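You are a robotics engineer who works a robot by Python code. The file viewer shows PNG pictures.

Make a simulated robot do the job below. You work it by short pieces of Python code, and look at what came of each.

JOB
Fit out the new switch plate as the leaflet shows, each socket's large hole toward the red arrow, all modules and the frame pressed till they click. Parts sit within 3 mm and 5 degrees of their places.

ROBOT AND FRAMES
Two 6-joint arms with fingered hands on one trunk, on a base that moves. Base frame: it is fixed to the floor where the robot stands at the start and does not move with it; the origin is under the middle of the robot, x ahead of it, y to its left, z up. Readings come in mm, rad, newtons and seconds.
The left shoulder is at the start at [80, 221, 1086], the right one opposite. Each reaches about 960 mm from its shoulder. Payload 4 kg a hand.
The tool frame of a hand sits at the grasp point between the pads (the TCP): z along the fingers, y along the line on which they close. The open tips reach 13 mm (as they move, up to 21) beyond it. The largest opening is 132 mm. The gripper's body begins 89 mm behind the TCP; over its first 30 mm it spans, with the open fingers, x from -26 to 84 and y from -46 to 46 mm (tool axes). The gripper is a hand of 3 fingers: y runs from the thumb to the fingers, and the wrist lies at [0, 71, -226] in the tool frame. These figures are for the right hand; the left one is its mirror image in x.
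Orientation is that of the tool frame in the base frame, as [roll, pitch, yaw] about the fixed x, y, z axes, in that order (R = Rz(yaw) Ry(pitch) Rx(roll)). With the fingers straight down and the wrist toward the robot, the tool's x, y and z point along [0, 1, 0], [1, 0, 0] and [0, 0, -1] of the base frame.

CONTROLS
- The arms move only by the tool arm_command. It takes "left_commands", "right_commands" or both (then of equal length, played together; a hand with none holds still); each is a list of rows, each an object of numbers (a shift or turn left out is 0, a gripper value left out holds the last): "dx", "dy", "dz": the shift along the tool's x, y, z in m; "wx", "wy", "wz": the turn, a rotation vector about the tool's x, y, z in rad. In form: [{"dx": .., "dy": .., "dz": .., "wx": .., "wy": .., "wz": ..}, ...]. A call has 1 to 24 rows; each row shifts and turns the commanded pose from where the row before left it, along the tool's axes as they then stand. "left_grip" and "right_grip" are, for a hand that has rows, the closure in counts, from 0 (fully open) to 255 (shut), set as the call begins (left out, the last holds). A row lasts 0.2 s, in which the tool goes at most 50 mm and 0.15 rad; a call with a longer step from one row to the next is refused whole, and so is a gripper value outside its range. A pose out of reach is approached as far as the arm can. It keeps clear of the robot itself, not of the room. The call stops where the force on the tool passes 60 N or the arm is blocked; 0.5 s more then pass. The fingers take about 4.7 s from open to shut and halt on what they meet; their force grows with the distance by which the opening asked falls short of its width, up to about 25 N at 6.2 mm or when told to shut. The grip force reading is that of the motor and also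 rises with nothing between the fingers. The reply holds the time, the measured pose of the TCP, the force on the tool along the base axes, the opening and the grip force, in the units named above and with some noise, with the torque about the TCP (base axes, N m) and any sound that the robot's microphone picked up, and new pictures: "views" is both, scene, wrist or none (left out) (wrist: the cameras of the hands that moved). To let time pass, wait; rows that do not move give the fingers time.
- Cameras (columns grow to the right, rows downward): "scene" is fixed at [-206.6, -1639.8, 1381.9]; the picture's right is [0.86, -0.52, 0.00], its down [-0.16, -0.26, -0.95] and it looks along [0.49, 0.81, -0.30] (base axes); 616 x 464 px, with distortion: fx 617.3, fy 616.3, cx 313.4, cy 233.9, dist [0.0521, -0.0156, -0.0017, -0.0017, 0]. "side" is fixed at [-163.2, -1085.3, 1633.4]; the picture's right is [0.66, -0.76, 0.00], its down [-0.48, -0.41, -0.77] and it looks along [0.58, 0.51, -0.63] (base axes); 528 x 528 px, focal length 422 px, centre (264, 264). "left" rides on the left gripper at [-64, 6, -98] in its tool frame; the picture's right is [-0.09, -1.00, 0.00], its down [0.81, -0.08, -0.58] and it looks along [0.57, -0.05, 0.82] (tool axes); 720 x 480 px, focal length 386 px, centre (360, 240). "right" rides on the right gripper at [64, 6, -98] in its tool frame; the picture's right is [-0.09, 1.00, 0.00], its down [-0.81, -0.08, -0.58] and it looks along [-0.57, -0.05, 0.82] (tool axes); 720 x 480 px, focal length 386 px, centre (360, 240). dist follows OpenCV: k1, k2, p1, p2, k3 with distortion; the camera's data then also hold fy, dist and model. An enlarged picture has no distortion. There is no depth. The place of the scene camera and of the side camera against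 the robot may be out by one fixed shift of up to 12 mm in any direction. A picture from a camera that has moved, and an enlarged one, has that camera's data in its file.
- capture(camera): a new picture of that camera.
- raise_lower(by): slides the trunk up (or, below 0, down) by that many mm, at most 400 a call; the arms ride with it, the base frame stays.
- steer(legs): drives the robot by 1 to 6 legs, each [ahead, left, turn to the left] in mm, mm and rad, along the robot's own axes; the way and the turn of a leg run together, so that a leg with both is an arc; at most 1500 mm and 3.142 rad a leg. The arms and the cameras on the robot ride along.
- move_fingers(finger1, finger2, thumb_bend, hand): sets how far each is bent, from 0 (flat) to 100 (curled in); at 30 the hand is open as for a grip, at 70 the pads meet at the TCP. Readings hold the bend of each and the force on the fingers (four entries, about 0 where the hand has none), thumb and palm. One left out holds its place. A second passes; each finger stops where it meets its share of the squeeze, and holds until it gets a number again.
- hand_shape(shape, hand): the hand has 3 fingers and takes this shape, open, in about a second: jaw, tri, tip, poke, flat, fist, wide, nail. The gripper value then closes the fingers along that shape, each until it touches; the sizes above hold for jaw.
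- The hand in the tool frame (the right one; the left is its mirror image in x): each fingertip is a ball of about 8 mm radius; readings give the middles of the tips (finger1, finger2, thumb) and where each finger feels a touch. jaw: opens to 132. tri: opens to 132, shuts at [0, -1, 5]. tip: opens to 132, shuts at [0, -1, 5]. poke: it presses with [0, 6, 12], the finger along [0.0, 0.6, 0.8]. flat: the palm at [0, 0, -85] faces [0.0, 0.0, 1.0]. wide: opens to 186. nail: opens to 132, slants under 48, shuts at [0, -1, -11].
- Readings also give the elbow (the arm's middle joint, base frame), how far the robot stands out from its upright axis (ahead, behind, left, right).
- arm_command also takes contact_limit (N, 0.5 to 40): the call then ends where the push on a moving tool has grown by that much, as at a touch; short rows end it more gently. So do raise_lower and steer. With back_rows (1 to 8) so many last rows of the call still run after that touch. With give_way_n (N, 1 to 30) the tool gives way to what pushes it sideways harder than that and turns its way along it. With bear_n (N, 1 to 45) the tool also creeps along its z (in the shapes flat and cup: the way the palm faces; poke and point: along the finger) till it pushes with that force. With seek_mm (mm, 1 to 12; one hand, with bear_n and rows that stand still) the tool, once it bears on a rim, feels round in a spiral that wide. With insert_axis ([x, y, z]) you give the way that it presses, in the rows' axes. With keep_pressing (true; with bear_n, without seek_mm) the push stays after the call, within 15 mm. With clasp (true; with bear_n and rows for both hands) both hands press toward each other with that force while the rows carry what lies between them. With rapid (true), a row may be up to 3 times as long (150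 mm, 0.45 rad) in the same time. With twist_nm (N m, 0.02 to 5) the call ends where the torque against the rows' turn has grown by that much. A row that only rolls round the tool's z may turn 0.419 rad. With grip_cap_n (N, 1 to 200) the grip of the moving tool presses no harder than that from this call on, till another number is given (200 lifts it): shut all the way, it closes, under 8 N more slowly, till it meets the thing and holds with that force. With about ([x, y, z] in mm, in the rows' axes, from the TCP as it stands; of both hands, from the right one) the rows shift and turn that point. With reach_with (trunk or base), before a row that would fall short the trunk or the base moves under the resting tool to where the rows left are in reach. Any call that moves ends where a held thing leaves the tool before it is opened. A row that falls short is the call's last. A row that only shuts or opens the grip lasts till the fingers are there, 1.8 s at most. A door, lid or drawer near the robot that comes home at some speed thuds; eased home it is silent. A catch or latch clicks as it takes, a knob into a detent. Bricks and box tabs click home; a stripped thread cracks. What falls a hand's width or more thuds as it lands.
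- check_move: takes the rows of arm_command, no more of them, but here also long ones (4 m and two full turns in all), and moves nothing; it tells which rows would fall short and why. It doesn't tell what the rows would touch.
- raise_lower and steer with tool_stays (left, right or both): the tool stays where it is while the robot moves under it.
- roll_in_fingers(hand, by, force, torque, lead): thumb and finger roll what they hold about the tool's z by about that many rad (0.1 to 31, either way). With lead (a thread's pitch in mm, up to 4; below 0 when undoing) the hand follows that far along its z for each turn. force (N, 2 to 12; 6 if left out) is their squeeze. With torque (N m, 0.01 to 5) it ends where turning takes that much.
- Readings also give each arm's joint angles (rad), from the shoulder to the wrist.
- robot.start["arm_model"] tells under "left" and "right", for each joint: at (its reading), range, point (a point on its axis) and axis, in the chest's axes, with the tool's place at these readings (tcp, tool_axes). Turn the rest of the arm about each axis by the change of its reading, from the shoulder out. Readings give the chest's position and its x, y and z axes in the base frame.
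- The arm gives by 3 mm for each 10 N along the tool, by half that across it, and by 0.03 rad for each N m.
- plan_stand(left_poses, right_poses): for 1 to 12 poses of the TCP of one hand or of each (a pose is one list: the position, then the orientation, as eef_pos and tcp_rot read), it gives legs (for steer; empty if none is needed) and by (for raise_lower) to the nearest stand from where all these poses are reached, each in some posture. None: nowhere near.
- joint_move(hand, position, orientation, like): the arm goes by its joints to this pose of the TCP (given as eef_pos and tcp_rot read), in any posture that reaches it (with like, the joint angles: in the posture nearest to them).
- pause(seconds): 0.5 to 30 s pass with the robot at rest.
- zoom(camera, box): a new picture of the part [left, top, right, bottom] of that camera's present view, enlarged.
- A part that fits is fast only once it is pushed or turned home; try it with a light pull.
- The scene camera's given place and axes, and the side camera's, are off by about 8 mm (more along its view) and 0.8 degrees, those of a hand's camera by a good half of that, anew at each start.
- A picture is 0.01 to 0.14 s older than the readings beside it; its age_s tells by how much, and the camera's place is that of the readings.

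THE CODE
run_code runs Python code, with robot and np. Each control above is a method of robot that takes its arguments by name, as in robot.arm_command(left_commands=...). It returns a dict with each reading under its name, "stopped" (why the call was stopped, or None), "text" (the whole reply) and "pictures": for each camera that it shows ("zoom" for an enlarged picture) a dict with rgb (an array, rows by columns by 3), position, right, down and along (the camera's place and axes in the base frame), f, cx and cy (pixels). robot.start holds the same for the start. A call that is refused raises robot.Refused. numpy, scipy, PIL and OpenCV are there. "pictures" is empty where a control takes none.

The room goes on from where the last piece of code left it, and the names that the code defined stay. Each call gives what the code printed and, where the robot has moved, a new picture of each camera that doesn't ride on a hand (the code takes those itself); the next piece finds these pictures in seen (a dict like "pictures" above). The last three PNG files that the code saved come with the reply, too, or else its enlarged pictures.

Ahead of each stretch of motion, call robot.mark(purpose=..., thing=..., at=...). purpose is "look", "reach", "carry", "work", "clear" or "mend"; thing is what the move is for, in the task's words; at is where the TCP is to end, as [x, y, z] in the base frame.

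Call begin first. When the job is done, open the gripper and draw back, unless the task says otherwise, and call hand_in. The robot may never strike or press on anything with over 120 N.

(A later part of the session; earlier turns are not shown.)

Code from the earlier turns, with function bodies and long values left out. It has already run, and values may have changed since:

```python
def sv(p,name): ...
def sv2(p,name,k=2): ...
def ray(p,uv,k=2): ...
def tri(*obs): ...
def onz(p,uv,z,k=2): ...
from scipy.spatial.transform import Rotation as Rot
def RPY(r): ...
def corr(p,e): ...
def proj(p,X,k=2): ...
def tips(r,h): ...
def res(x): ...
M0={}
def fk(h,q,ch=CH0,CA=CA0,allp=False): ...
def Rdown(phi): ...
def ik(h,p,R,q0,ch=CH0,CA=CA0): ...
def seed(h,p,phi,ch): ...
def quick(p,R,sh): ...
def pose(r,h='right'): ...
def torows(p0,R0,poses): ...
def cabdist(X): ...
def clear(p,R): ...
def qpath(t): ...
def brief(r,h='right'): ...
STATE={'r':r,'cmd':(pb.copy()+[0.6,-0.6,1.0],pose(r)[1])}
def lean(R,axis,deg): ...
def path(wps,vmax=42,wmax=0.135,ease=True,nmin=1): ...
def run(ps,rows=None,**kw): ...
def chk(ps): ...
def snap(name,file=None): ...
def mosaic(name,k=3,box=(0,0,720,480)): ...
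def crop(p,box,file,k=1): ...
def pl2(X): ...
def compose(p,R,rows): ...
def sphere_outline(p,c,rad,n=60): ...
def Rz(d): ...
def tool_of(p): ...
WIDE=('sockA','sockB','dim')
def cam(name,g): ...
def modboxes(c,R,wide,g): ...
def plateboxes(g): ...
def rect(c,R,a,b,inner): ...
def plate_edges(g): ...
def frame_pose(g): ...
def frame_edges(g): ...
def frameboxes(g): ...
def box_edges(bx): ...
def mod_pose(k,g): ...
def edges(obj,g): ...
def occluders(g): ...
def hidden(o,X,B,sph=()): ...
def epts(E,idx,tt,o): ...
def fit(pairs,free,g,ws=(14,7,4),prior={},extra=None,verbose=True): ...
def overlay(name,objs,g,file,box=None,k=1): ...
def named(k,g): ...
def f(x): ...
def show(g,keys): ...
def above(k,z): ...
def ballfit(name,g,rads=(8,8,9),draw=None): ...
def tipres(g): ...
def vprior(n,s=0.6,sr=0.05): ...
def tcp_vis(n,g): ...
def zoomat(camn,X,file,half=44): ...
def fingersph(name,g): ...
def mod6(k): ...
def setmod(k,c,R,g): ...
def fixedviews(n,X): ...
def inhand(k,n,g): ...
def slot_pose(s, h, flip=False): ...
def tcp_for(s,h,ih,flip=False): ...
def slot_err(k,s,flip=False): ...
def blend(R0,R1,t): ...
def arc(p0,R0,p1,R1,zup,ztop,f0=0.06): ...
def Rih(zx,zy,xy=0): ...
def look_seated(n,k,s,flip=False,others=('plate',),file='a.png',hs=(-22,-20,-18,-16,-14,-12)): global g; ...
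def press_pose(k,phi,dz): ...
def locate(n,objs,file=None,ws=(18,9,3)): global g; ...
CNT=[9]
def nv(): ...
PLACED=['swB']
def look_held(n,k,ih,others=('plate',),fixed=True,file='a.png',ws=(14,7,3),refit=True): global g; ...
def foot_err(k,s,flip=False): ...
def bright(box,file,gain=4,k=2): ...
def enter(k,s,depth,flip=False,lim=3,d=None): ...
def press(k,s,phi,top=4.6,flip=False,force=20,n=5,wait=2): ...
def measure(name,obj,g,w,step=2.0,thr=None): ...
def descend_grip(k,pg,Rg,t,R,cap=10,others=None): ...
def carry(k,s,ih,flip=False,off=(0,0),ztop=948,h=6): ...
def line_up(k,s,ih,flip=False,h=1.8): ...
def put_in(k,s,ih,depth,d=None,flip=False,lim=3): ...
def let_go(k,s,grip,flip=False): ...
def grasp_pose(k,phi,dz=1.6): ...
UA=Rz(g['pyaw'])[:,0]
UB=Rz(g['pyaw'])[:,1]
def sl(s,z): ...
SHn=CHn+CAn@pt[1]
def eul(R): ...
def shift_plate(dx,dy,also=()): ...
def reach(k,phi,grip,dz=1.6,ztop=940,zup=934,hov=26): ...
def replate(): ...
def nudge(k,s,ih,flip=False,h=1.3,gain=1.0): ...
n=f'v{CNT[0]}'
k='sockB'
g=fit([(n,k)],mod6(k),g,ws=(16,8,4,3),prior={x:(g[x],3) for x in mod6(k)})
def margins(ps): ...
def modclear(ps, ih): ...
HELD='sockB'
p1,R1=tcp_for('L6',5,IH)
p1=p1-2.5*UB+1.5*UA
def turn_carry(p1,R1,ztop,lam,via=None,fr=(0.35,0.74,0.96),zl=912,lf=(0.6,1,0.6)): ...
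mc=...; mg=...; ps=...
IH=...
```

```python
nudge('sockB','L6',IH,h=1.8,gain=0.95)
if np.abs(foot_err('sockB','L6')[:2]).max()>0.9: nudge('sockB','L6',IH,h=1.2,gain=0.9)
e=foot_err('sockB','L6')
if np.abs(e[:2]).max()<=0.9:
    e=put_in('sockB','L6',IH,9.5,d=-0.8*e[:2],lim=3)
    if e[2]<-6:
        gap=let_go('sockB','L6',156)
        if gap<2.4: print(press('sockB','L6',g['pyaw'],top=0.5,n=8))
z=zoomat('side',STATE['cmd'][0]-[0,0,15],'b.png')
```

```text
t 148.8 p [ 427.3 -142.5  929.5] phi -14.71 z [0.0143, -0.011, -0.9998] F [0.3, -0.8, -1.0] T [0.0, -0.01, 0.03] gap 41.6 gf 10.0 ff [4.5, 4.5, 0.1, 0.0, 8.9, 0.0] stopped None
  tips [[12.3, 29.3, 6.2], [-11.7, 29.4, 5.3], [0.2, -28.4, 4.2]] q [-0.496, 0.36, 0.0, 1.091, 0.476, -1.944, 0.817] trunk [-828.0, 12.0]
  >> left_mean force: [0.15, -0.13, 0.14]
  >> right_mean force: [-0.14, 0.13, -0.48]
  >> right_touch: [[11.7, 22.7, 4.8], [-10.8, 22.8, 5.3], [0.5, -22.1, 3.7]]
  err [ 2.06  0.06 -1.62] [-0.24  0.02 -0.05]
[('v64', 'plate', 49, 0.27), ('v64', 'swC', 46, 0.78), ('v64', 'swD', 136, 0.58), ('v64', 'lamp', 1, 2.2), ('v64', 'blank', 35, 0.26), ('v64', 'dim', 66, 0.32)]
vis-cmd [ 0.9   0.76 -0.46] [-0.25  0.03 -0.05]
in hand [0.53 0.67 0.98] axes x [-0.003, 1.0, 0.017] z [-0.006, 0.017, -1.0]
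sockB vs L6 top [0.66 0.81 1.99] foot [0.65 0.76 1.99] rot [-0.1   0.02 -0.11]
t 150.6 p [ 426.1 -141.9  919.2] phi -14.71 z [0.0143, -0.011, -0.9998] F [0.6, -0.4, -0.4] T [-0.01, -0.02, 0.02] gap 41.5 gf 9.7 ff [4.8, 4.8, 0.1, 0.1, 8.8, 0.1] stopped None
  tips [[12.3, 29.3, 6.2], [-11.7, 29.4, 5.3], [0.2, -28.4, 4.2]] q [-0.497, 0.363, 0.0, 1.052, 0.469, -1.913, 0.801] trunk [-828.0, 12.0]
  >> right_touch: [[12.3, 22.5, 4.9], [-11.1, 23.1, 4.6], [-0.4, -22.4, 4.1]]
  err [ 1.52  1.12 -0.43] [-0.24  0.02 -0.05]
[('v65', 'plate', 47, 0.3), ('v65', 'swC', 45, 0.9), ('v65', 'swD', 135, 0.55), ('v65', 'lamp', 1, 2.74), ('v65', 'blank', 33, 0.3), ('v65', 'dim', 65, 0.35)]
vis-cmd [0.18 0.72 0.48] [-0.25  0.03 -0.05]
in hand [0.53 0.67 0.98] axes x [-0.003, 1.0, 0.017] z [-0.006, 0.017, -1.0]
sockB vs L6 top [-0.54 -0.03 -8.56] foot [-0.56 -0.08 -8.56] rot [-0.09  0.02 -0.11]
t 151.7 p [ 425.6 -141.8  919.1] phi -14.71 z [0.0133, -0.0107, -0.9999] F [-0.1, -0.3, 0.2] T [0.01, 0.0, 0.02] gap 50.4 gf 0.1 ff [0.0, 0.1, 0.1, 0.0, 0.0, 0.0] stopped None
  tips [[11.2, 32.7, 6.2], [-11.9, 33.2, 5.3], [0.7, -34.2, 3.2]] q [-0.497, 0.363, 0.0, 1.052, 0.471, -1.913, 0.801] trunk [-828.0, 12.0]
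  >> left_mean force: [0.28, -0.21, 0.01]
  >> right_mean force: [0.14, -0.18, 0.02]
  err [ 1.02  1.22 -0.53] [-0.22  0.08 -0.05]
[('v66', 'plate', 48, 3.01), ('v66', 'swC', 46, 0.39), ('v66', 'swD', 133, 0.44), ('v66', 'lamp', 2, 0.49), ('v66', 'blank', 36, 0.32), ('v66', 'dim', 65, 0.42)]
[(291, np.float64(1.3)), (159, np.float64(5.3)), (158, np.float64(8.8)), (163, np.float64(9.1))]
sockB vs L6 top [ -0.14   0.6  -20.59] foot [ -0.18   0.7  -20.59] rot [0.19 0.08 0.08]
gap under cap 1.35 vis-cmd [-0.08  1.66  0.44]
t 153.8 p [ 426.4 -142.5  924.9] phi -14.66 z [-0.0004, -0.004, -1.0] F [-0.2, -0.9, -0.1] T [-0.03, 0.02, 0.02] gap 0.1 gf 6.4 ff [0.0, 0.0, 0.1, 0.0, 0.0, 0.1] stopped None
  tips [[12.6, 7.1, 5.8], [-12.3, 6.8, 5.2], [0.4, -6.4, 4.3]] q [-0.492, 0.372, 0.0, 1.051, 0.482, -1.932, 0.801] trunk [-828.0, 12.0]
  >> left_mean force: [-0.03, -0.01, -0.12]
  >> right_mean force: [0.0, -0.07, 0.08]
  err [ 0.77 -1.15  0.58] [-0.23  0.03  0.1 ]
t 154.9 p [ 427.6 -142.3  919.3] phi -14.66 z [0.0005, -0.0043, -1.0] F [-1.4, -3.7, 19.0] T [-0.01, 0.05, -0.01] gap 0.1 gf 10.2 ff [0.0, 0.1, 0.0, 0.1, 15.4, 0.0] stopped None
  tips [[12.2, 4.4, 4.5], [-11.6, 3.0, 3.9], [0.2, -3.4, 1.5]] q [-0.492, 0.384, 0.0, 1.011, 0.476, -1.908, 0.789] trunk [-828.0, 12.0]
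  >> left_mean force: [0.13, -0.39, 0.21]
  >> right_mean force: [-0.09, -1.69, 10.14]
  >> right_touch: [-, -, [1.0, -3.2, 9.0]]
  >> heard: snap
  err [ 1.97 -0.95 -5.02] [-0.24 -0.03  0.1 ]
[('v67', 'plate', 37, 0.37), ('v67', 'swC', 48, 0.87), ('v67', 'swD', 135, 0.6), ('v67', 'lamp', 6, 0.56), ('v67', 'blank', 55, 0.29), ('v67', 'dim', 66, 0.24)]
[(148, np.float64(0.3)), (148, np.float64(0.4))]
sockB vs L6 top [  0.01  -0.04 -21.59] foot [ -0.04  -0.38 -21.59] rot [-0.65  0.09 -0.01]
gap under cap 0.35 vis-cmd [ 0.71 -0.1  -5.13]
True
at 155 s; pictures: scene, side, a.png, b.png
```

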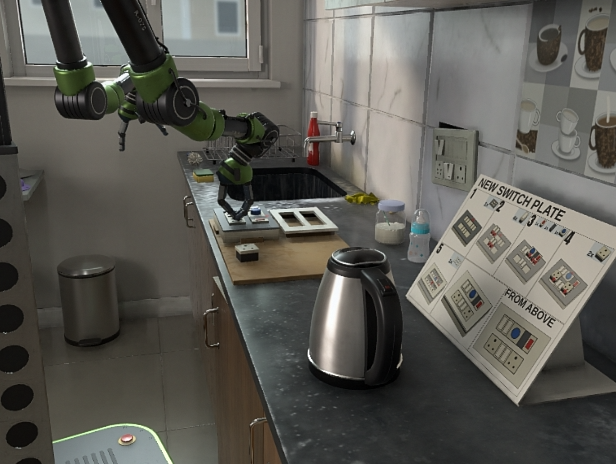

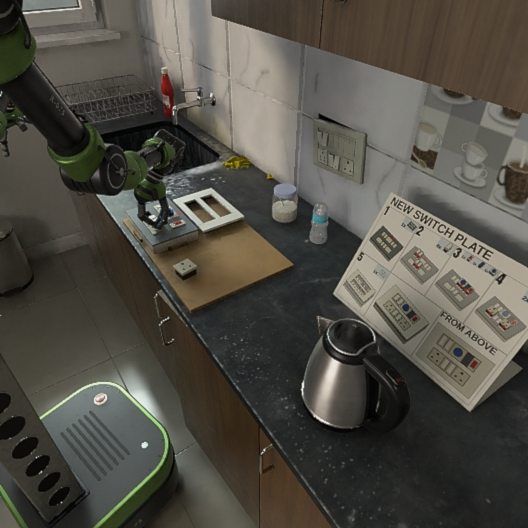

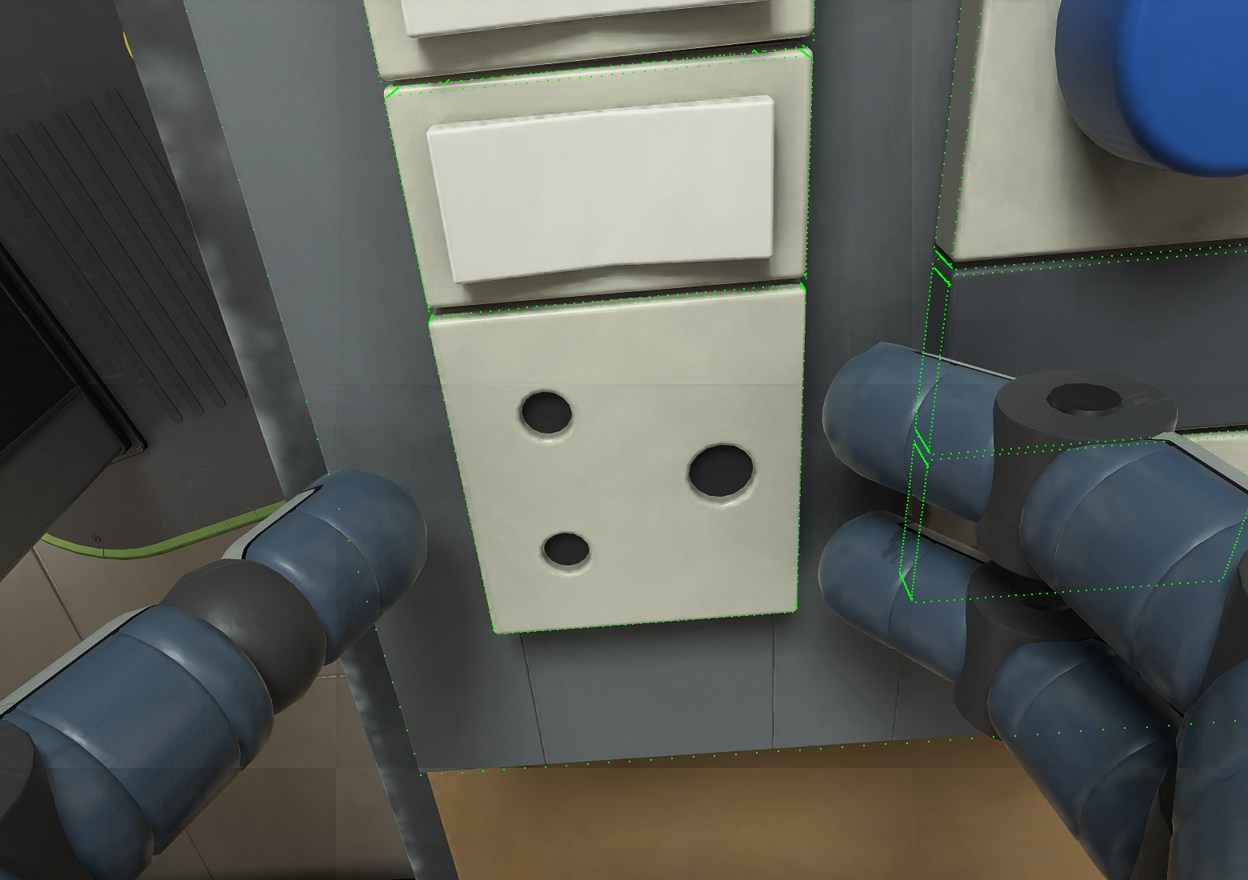

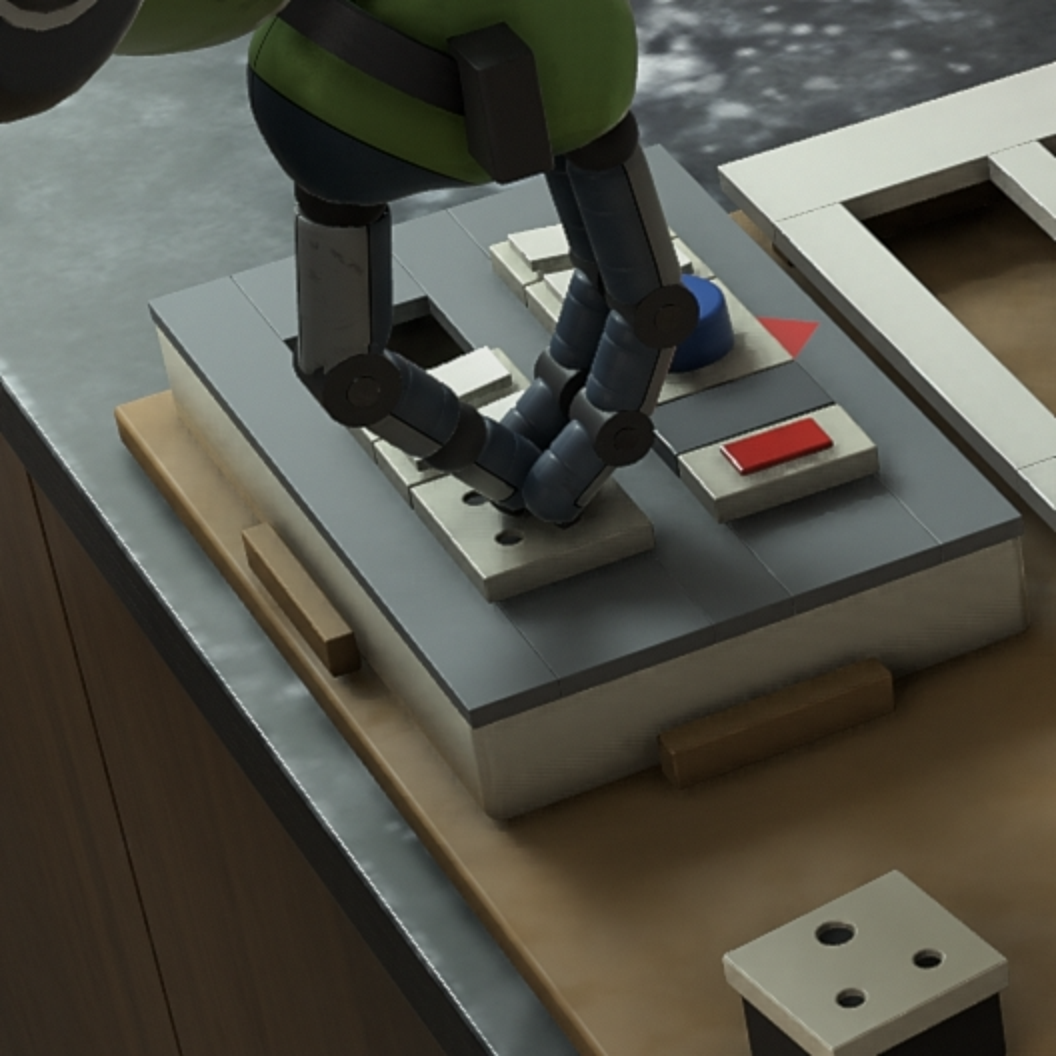

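```python
def heightmap(Xw,held=None):
    Rp=Rz(g['pyaw']); c0=np.array([g['px'],g['py'],g['pz']]); X=(Xw-c0)@Rp
    hgt=np.where((abs(X[:,0])<80)&(abs(X[:,1])<116),0.,-36.); hgt=np.where((abs(X[:,0]-165)<80)&(abs(X[:,1])<116),-12,hgt)
    for kk in M0:
        if kk==held: continue
        c=(mod_pose(kk,g)[0]-c0)@Rp; w=(27 if kk in WIDE else 14.5) if kk in PLACED else 36
        hgt=np.maximum(hgt,np.where((abs(X[:,0]-c[0])<max(w,26))&(abs(X[:,1]-c[1])<w),c[2]+{'sw':5,'di':13.5,'la':2.5}.get(kk[:2],0),-99))
    return X[:,2]-hgt
def tipclear(ps,y=38):
    T=np.array([[x*12,s*yy,5] for x,s in ((1,1),(-1,1),(0,-1)) for yy in (8,y/2,y)]); return np.array([heightmap(p+T@R.T).min()-10.5 for p,R in ps])
def swing(p1,R1,zl,ztop,lam,bow=0,yp=1.0,tz=0.5,n=9):
    p0,R0=STATE['cmd']; W=[]
    for t in np.linspace(0,1,n)[:-1]:
        s=t*t*(3-2*t); p=p0+(p1-p0)*s; d=(p-SHn)*[1,1,0]; d/=np.linalg.norm(d); p=p+d*bow*np.sin(np.pi*t)**2
        z=np.interp(t,[0,tz-0.2,tz+0.25,1],[zl,ztop,ztop,p1[2]])
        W.append((np.r_[p[:2],z],lean(blend(R0,R1,t**yp),[d[1],-d[0],0],lam*np.sin(np.pi*t))))
    return W+[(p1,R1)]
pg,Rg=grasp_pose('sockA',g['sockAw'],2.2)
for lam in (16,20,24,28,32):
    ps,rows=path(swing(pg+[0,0,24],Rg,928,944,lam,bow=35,tz=0.45),vmax=42,wmax=0.142,ease=False); ps+=[ps[-1]]
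    mg,_=margins(ps); mc=tipclear(ps); print(lam,len(ps),mg,mc.round())
    if mg.min()>0.03: break
if chk(ps) and mg.min()>0.025 and mc.min()>3:
    robot.mark(purpose='reach',thing='socket',at=pg.round().tolist())
    r=run(ps,right_grip=141); t,R=locate(nv(),['plate','frame']+list(M0),'a.png')
    IH=descend_grip('sockA',pg,Rg,t,R)
```

```text
16 15 [ 0.05  0.02 -0.   -0.01 -0.02 -0.02 -0.01 -0.01  0.    0.02  0.05  0.08  0.12  0.16  0.16] [ 9. 12. 17. 19. 22. 26. 33. 40. 58. 28. 25. 20. 16. 11. 11.]
20 15 [0.05 0.04 0.02 0.02 0.03 0.04 0.05 0.05 0.06 0.07 0.08 0.11 0.13 0.16 0.16] [ 9. 12. 16. 18. 20. 25. 33. 42. 56. 26. 24. 20. 15. 11. 11.]
24 16 [0.05 0.05 0.05 0.05 0.07 0.09 0.1  0.11 0.12 0.11 0.12 0.12 0.13 0.14 0.16 0.16] [ 9. 11. 15. 18. 19. 17. 28. 38. 54. 25. 24. 22. 18. 15. 11. 11.]
16 rows: every row is in reach cab 271
t 158.7 p [ 374.  -330.4  918. ] phi 82.98 z [0.0035, -0.0041, -1.0] F [0.2, -0.5, -0.2] T [-0.02, 0.01, -0.03] gap 58.5 gf 0.0 ff [0.1, 0.0, 0.0, 0.0, 0.0, 0.1] stopped None
  tips [[11.9, 36.6, 4.8], [-11.8, 37.1, 5.3], [-0.2, -37.2, 4.3]] q [-0.391, -0.047, 0.0, 1.567, -0.625, -1.847, -1.131] trunk [-828.0, 12.0]
  err [-0.16 -0.97 -0.04] [-0.23 -0.2  -0.34]
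[('v68', 'sockA', 228, 0.24)]
vis [ 373.56 -330.93  917.61] vis-cmd [-0.61 -1.49 -0.43] [-0.22 -0.24 -0.4 ] vis-read [-0.44 -0.53 -0.39]
t 159.9 p [ 375.9 -327.5  893.2] phi 83.55 z [-0.0068, 0.0024, -1.0] F [-0.2, 0.5, -0.6] T [-0.06, 0.0, 0.0] gap 58.5 gf 0.2 ff [0.0, 0.0, 0.0, 0.1, 0.1, 0.1] stopped None
  tips [[11.9, 36.6, 4.8], [-11.8, 37.1, 5.3], [-0.2, -37.2, 4.3]] q [-0.396, -0.028, 0.0, 1.477, -0.611, -1.792, -1.098] trunk [-828.0, 12.0]
  err [ 1.74  1.93 -0.84] [0.14 0.39 0.23]
[('v69', 'sockA', 230, 0.26)]
vis [ 374.02 -327.69  894.15] vis-cmd [-0.14  1.74  0.11] [-0.01  0.33  0.15] vis-read [-1.88 -0.19  0.95]
remaining (tool) [-0.34 -1.71  0.11]
t 161.4 p [ 373.8 -329.5  892.5] phi 83.66 z [-0.0068, 0.0024, -1.0] F [0.4, 0.4, 0.0] T [-0.03, 0.01, -0.03] gap 40.9 gf 9.9 ff [4.4, 4.5, 0.0, 0.0, 9.2, 0.1] stopped None
  tips [[12.0, 28.5, 4.5], [-12.0, 28.6, 5.6], [-0.4, -29.2, 4.1]] q [-0.393, -0.03, 0.0, 1.478, -0.611, -1.789, -1.1] trunk [-828.0, 12.0]
  >> left_mean force: [-0.12, -0.01, 0.07]
  >> right_mean force: [-0.04, 0.12, 0.27]
  >> right_touch: [[11.5, 22.7, 4.5], [-10.7, 23.0, 4.9], [0.5, -22.1, 3.8]]
  err [-0.34 -0.42 -1.56] [0.14 0.06 0.2 ]
Traceback (most recent call last):
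  File "code38", line 7, in look_held
    put(); g=fit([(n,o) for o in others],list(vprior(n)),g,ws=(18,9,5,3),prior=vprior(n,1,0.1)); put()
             ~~~^^^^^^^^^^^^^^^^^^^^^^^^^^^^^^^^^^^^^^^^^^^^^^^^^^^^^^^^^^^^^^^^^^^^^^^^^^^^^^^
  File "code23", line 122, in fit
    x0=np.array([g[k] for k in free],float); s=least_squares(lambda d:f(x0+d-1),np.ones(len(free)),diff_step=1e-4,max_nfev=12); g.update(zip(free,x0+s.x-1))
                                               ~~~~~~~~~~~~~^^^^^^^^^^^^^^^^^^^^^^^^^^^^^^^^^^^^^^^^^^^^^^^^^^^^^^^^^^^^^^^^^^
  File "code23", line 122, in <lambda>
    x0=np.array([g[k] for k in free],float); s=least_squares(lambda d:f(x0+d-1),np.ones(len(free)),diff_step=1e-4,max_nfev=12); g.update(zip(free,x0+s.x-1))
                                                                      ~^^^^^^^^
  File "code23", line 120, in f
    gg=dict(g); gg.update(zip(free,x)); e=np.concatenate(parts(gg)); e=np.sign(e)*c*np.sqrt(np.log1p((e/c)**2))/2
                                          ~~~~~~~~~~~~~~^^^^^^^^^^^
ValueError: need at least one array to concatenate
at 161 s; pictures: scene, side, a.png
```

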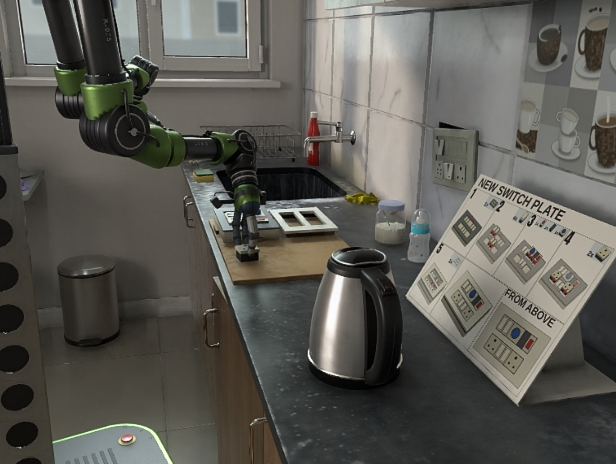

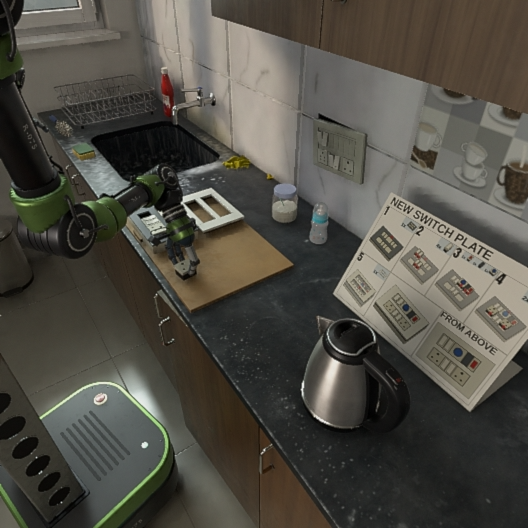

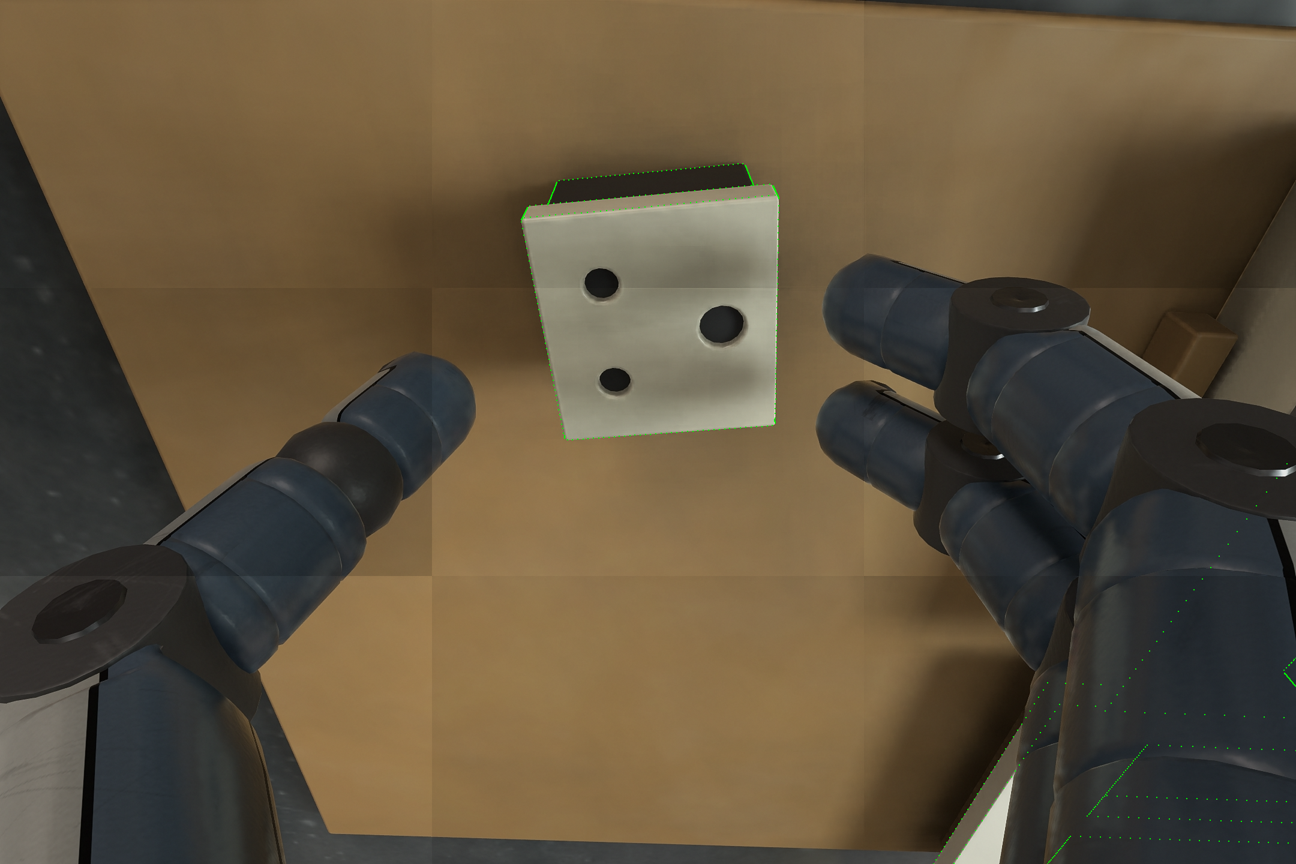

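```python
n=f'v{CNT[0]}'; k='sockA'; HELD=k
g=fit([(n,k)],mod6(k),g,ws=(16,8,4,3),prior={x:(g[x],3) for x in mod6(k)}); IH=inhand(k,n,g); print(STATE['cmd'][0],tcp_vis(n,g)[0])
replate()
STATE['cmd']=(STATE['cmd'][0]-[0,0,0.8],STATE['cmd'][1])
p1,R1=tcp_for('L1',15,IH); p1=p1+1.5*UB
for lam in (20,24,28,32):
    ps,rows=path(swing(p1,R1,908,956,lam,bow=12,tz=0.58,yp=0.95),vmax=42,wmax=0.142,ease=False); ps+=[(p1-[0,0,5],R1),(p1-[0,0,5],R1)]
    mg,qe=margins(ps); mc=modclear(ps,IH); tc=tipclear(ps,29); print(lam,len(ps),mg,mc.round(),tc.min())
    if mg.min()>0.03: break
print(margins(ps+[(p1-[0,0,28],R1)])); chk(ps+[(p1-[0,0,28],R1)])
```

```text
[('v70', 'sockA', 182, 0.1)]
in hand [-0.7   0.44  1.25] axes x [0.001, 1.0, 0.01] z [-0.0, 0.01, -1.0]
[ 374.14 -329.08  894.06] [ 373.86 -328.72  893.22]
[('s_v70', 'plate', 55, 0.16), ('c_v70', 'plate', 81, 0.22)]
plate moved [-0.12, -0.18, -0.06]
20 16 [0.15 0.12 0.09 0.05 0.02 0.01 0.01 0.02 0.04 0.06 0.09 0.13 0.18 0.25 0.27 0.27] [22. 26. 32. 40. 50. 29. 22. 14. 11.  9.  8.  7.  5. 15. 10. 10.] 7.326776420132546
24 17 [0.16 0.14 0.12 0.1  0.08 0.07 0.07 0.08 0.08 0.09 0.1  0.12 0.15 0.19 0.25 0.27 0.27] [21. 25. 30. 37. 45. 54. 20. 14. 13.  9.  7.  7.  6.  5. 15. 10. 10.] 6.842323091077219
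(array([0.16, 0.14, 0.12, 0.1 , 0.08, 0.07, 0.07, 0.08, 0.08, 0.09, 0.1 , 0.12, 0.15, 0.19, 0.25, 0.27, 0.27, 0.33]), array([-0.62,  0.75,  0.  ,  0.37,  0.51, -1.6 ,  0.77]))
18 rows: every row is in reach cab 264
at 161 s; pictures: scene, side, 969_zoom.png, 970_zoom.png
```

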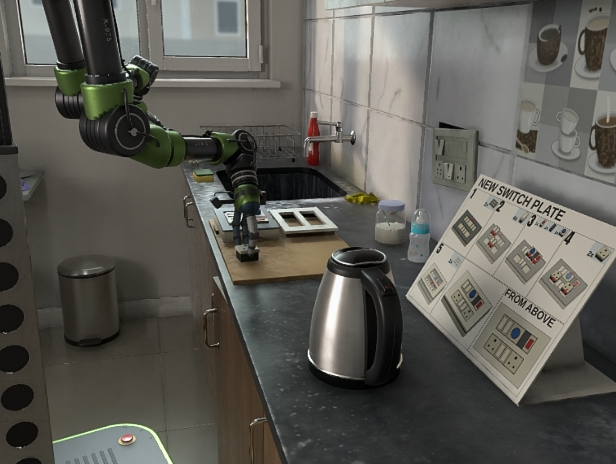

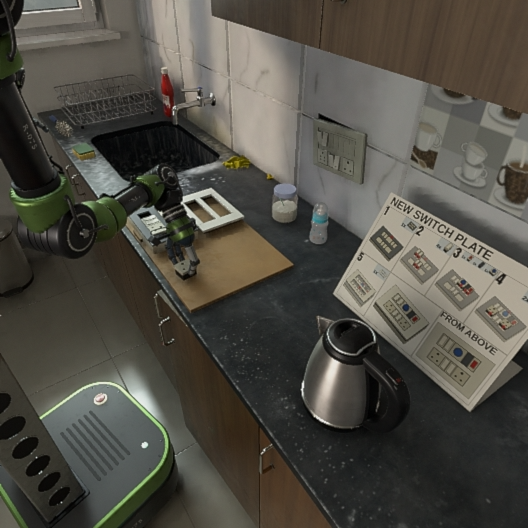

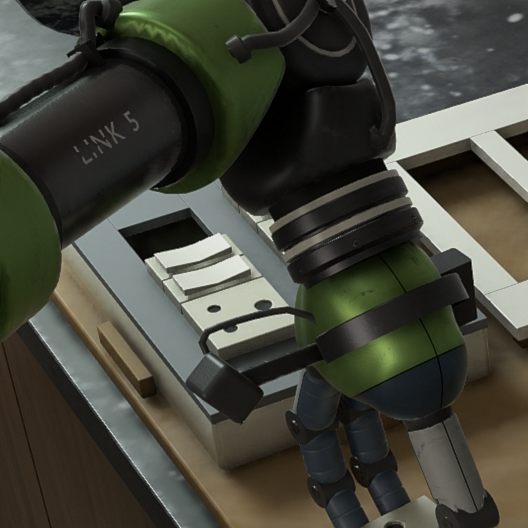

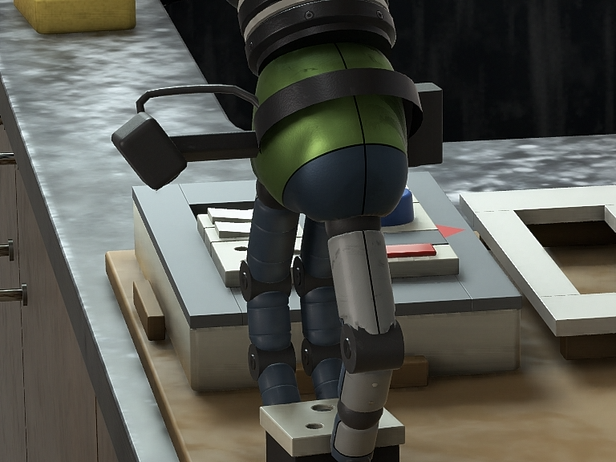

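```python
p1,R1=tcp_for('L1',38,IH); p1=p1+1.5*UB
for lam in (22,24,28,32):
    ps,rows=path(swing(p1,R1,908,960,lam,bow=12,tz=0.6,yp=0.95),vmax=42,wmax=0.142,ease=False); ps+=[(p1,R1)]
    mg,qe=margins(ps); mc=modclear(ps,IH); tc=tipclear(ps,29); print(lam,len(ps),mg.min(),mc.round(),tc.min())
    if mg.min()>0.035: break
if chk(ps) and mg.min()>0.03 and mc.min()>7:
    robot.mark(purpose='carry',thing='socket',at=tcp_for('L1',-8,IH)[0].round().tolist())
    r=run(ps)
    r=robot.raise_lower(by=-28); STATE['r']=r; brief(r); STATE['cmd']=(STATE['cmd'][0]-[0,0,28],STATE['cmd'][1])
    IH=look_held(nv(),'sockA',IH,['plate']+PLACED,ws=(7,4,3)); slot_err('sockA','L1')
```

```text
22 15 0.02944284972556188 [22. 26. 32. 40. 50. 31. 25. 18. 15. 11. 12. 14. 18. 38. 38.] 7.5000851577465255
24 16 0.05811357672975248 [21. 25. 30. 37. 46. 55. 23. 18. 17. 13. 11. 12. 14. 18. 38. 38.] 7.013616996905171
16 rows: every row is in reach cab 250
t 165.1 p [452.6 -45.1 969.4] phi -14.48 z [0.0112, -0.0029, -0.9999] F [0.1, 0.0, -0.4] T [-0.04, -0.01, 0.03] gap 40.6 gf 9.8 ff [5.0, 4.9, 0.0, 0.0, 9.9, 0.0] stopped None
  tips [[12.0, 28.5, 4.5], [-12.0, 28.6, 5.6], [-0.4, -29.2, 4.1]] q [-0.621, 0.595, 0.0, 0.822, 0.531, -1.857, 0.909] trunk [-828.0, 12.0]
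  >> right_touch: [[12.5, 22.7, 5.6], [-12.6, 22.8, 5.1], [0.2, -22.0, 4.7]]
  err [ 1.47 -0.09  2.45] [-0.01 -0.11  0.33]
t 166.2 p [451.8 -44.7 939.5] phi -14.49 z [0.0117, -0.001, -0.9999] F [-0.2, 0.8, -0.8] T [-0.01, 0.0, 0.01] gap 40.6 gf 9.9 ff [5.0, 4.9, 0.0, 0.1, 10.0, 0.1] stopped None
  tips [[12.0, 28.5, 4.5], [-12.0, 28.6, 5.6], [-0.4, -29.2, 4.1]] q [-0.621, 0.599, 0.0, 0.815, 0.531, -1.854, 0.906] trunk [-800.0, 40.0]
  >> right_touch: [[11.4, 23.1, 5.2], [-11.9, 22.5, 4.7], [-0.4, -21.7, 3.8]]
[('v71', 'plate', 99, 0.37), ('v71', 'swB', 81, 0.28), ('v71', 'swA', 3, 1.39), ('v71', 'swD', 45, 0.37), ('v71', 'lamp', 55, 0.57), ('v71', 'blank', 44, 0.87), ('v71', 'dim', 21, 0.08), ('v71', 'sockB', 114, 0.13)]
[('v71', 'sockA', 185, 0.13), ('s_v71', 'sockA', 109, 0.43), ('c_v71', 'sockA', 90, 0.24)]
vis-cmd [-0.2   1.    1.37] [ 0.07 -0.19  0.32]
in hand [-0.66  0.28  1.17] axes x [0.0, 1.0, 0.012] z [-0.002, 0.012, -1.0]
sockA vs L1 top [-0.61  2.46 11.44] foot [-0.58  2.58 11.44] rot [ 0.22 -0.06  0.28]
at 166 s; pictures: scene, side, a.png
```

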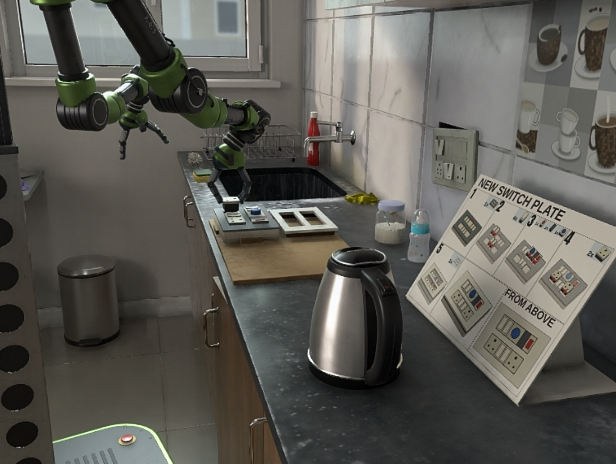

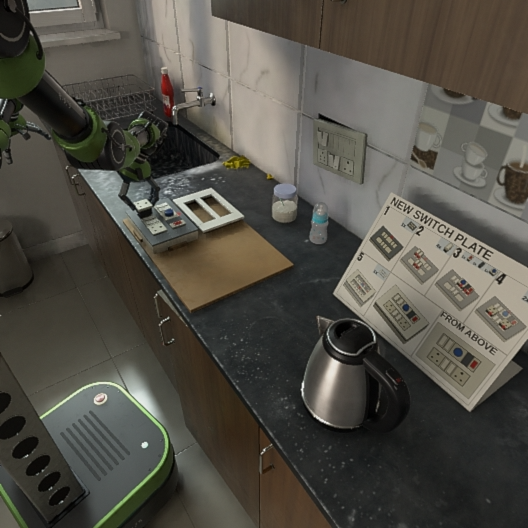

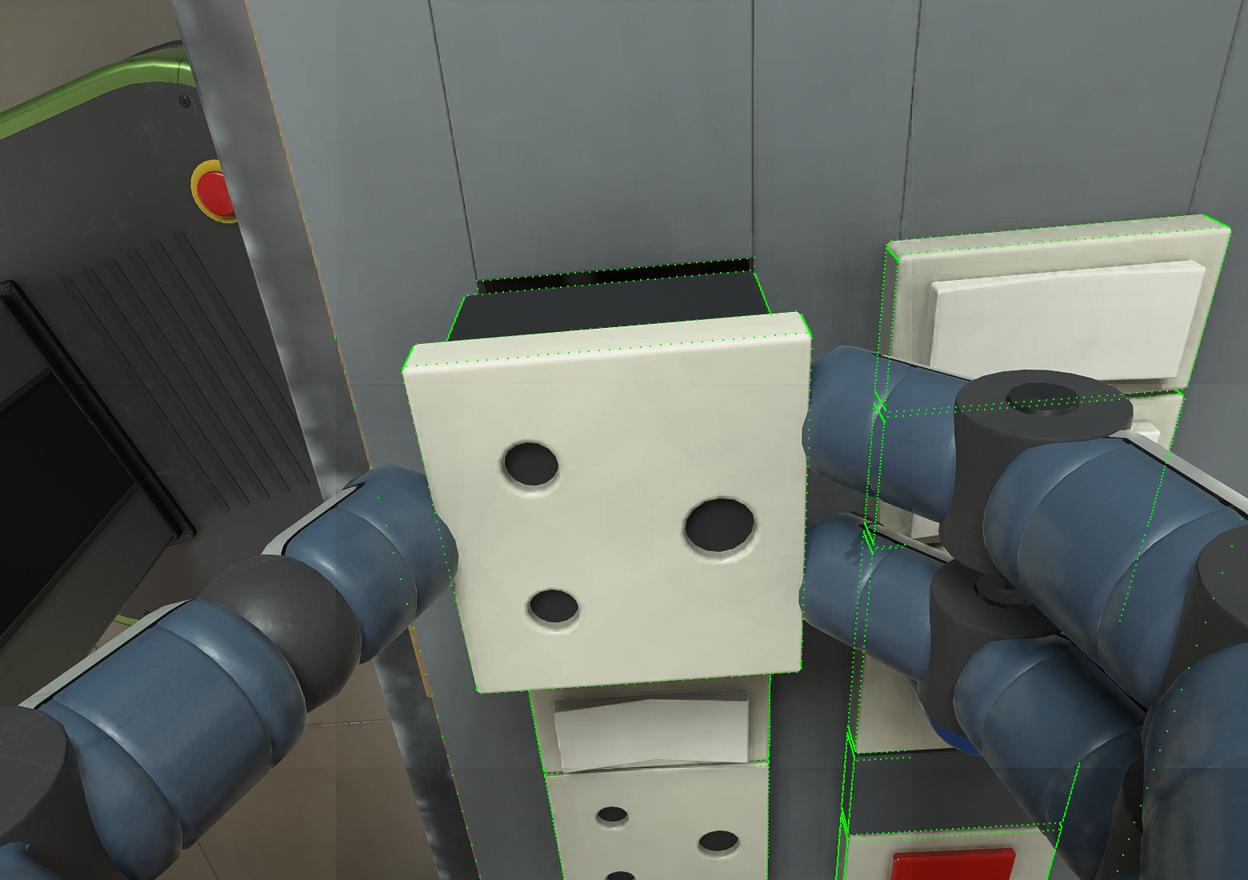

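```python
line_up('sockA','L1',IH,h=2.4)
if np.abs(foot_err('sockA','L1')[:2]).max()>0.9: nudge('sockA','L1',IH,h=1.3,gain=0.9)
e=foot_err('sockA','L1')
if np.abs(e[:2]).max()<=0.9:
    e=put_in('sockA','L1',IH,9,d=-0.7*e[:2],lim=3)
    if e[2]<-6:
        gap=let_go('sockA','L1',156)
        if gap<2.4: print(press('sockA','L1',g['pyaw'],top=0.5,n=8))
z=zoomat('side',STATE['cmd'][0]-[0,0,15],'b.png')
```

```text
t 167.2 p [452.3 -47.3 930.8] phi -15.00 z [0.0115, -0.002, -0.9999] F [-0.7, -1.1, -0.6] T [0.04, 0.01, 0.05] gap 40.6 gf 9.8 ff [5.0, 4.9, 0.0, 0.0, 9.9, 0.1] stopped None
  tips [[12.0, 28.5, 4.5], [-12.0, 28.6, 5.6], [-0.4, -29.2, 4.1]] q [-0.616, 0.602, 0.0, 0.782, 0.529, -1.826, 0.894] trunk [-800.0, 40.0]
  >> right_touch: [[12.1, 23.4, 4.6], [-10.9, 22.0, 4.6], [0.7, -21.9, 4.6]]
  err [ 1.41 -0.76 -0.47] [ 0.18 -0.05 -0.23]
[('v72', 'plate', 96, 0.15), ('v72', 'swB', 87, 0.28), ('v72', 'swA', 5, 1.44), ('v72', 'swC', 5, 0.44), ('v72', 'swD', 45, 0.39), ('v72', 'lamp', 50, 0.66), ('v72', 'blank', 42, 0.83), ('v72', 'dim', 19, 0.11), ('v72', 'sockB', 114, 0.13)]
vis-cmd [-0.32 -0.83 -0.37] [ 0.16 -0.01 -0.21]
in hand [-0.66  0.28  1.17] axes x [0.0, 1.0, 0.012] z [-0.002, 0.012, -1.0]
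sockA vs L1 top [-0.1  -0.88  2.03] foot [-0.12 -0.8   2.03] rot [ 0.16  0.03 -0.21]
t 169.6 p [452.7 -47.2 920. ] phi -14.89 z [0.012, -0.0001, -0.9999] F [-0.2, -0.4, 0.4] T [0.02, 0.04, 0.01] gap 40.6 gf 10.5 ff [4.8, 4.7, 0.0, 0.0, 10.6, 0.0] stopped None
  tips [[11.6, 27.9, 5.0], [-12.2, 27.9, 4.8], [-0.4, -29.2, 4.1]] q [-0.616, 0.625, 0.0, 0.71, 0.522, -1.784, 0.867] trunk [-800.0, 40.0]
  >> right_touch: [[11.8, 23.0, 5.2], [-11.9, 23.3, 5.5], [0.4, -22.0, 3.8]]
  err [ 1.59 -1.18 -0.24] [ 0.29 -0.08 -0.12]
[('v73', 'plate', 95, 0.45), ('v73', 'swB', 56, 0.38), ('v73', 'swA', 1, 1.59), ('v73', 'swC', 26, 0.3), ('v73', 'swD', 44, 0.41), ('v73', 'lamp', 47, 0.78), ('v73', 'blank', 43, 0.8), ('v73', 'dim', 28, 0.23), ('v73', 'sockB', 114, 0.12)]
vis-cmd [ 0.39 -0.68  0.17] [ 0.23 -0.03 -0.16]
in hand [-0.66  0.28  1.17] axes x [0.0, 1.0, 0.012] z [-0.002, 0.012, -1.0]
sockA vs L1 top [ 0.63  0.   -8.47] foot [ 0.62  0.12 -8.47] rot [ 0.23  0.02 -0.16]
t 170.8 p [453.  -46.4 920.6] phi -14.89 z [0.0115, -0.002, -0.9999] F [0.2, 0.1, -0.8] T [-0.01, -0.02, -0.01] gap 49.9 gf 0.1 ff [0.0, 0.0, 0.0, 0.1, 0.0, 0.0] stopped None
  tips [[11.8, 33.9, 4.5], [-11.6, 33.5, 6.2], [0.0, -34.3, 4.2]] q [-0.616, 0.62, 0.0, 0.717, 0.522, -1.785, 0.869] trunk [-800.0, 40.0]
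  >> left_mean force: [-0.06, 0.11, -0.02]
  >> right_mean force: [-0.36, 0.43, 0.09]
  err [ 1.89 -0.38  0.36] [ 0.18 -0.05 -0.12]
[('v74', 'plate', 85, 0.24), ('v74', 'swB', 55, 0.42), ('v74', 'swA', 1, 0.42), ('v74', 'swC', 42, 0.45), ('v74', 'swD', 44, 0.32), ('v74', 'lamp', 49, 0.85), ('v74', 'blank', 46, 0.62), ('v74', 'dim', 36, 0.18), ('v74', 'sockB', 114, 0.13)]
[(286, np.float64(1.6)), (235, np.float64(3.3)), (113, np.float64(8.3)), (106, np.float64(9.7))]
sockA vs L1 top [ -0.25   0.31 -20.33] foot [ -0.15  -0.12 -20.32] rot [-0.81 -0.19  0.18]
gap under cap 1.61 vis-cmd [ 0.05 -1.39  0.11]
t 173.0 p [451.9 -48.4 924.4] phi -14.83 z [0.003, 0.0013, -1.0] F [-0.2, -1.0, 0.5] T [0.01, 0.01, 0.01] gap 0.0 gf 9.7 ff [0.0, 0.1, 0.0, 0.0, 0.0, 0.1] stopped None
  tips [[12.2, 6.6, 4.9], [-11.8, 3.8, 4.8], [0.1, -8.7, 3.8]] q [-0.613, 0.618, 0.0, 0.73, 0.529, -1.803, 0.873] trunk [-800.0, 40.0]
  >> left_mean force: [-0.06, 0.1, 0.14]
  >> right_mean force: [0.09, 0.2, -0.1]
  err [ 1.55 -1.64 -0.18] [ 0.07 -0.17 -0.07]
t 174.1 p [452.9 -47.1 918. ] phi -15.00 z [0.002, -0.0026, -1.0] F [-2.6, -4.9, 16.8] T [-0.14, 0.05, 0.06] gap 0.0 gf 10.1 ff [0.0, 11.7, 0.1, 0.0, 14.5, 0.0] stopped None
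  tips [[11.5, 3.4, 4.7], [-12.0, 1.7, 3.7], [-0.9, -3.0, 2.5]] q [-0.613, 0.646, 0.0, 0.661, 0.525, -1.77, 0.855] trunk [-800.0, 40.0]
  >> left_mean force: [0.03, 0.2, 0.11]
  >> right_mean force: [-0.81, -2.57, 9.54]
  >> right_touch: [-, [-9.6, 0.2, 9.0], [-0.2, -1.9, 7.9]]
  >> heard: snap
  err [ 2.55 -0.34 -6.58] [-0.15 -0.11 -0.24]
[('v75', 'plate', 70, 0.16), ('v75', 'swB', 64, 0.32), ('v75', 'swA', 5, 1.58), ('v75', 'swC', 4, 0.77), ('v75', 'swD', 35, 0.42), ('v75', 'lamp', 38, 0.73), ('v75', 'blank', 13, 0.9), ('v75', 'sockB', 114, 0.14)]
[(156, np.float64(0.2)), (157, np.float64(0.3))]
sockA vs L1 top [  0.01   0.01 -21.67] foot [ -0.02  -0.15 -21.67] rot [-0.3   0.05  0.01]
gap under cap 0.27 vis-cmd [ 1.07 -1.   -5.66]
True
at 174 s; pictures: scene, side, a.png, b.png
```

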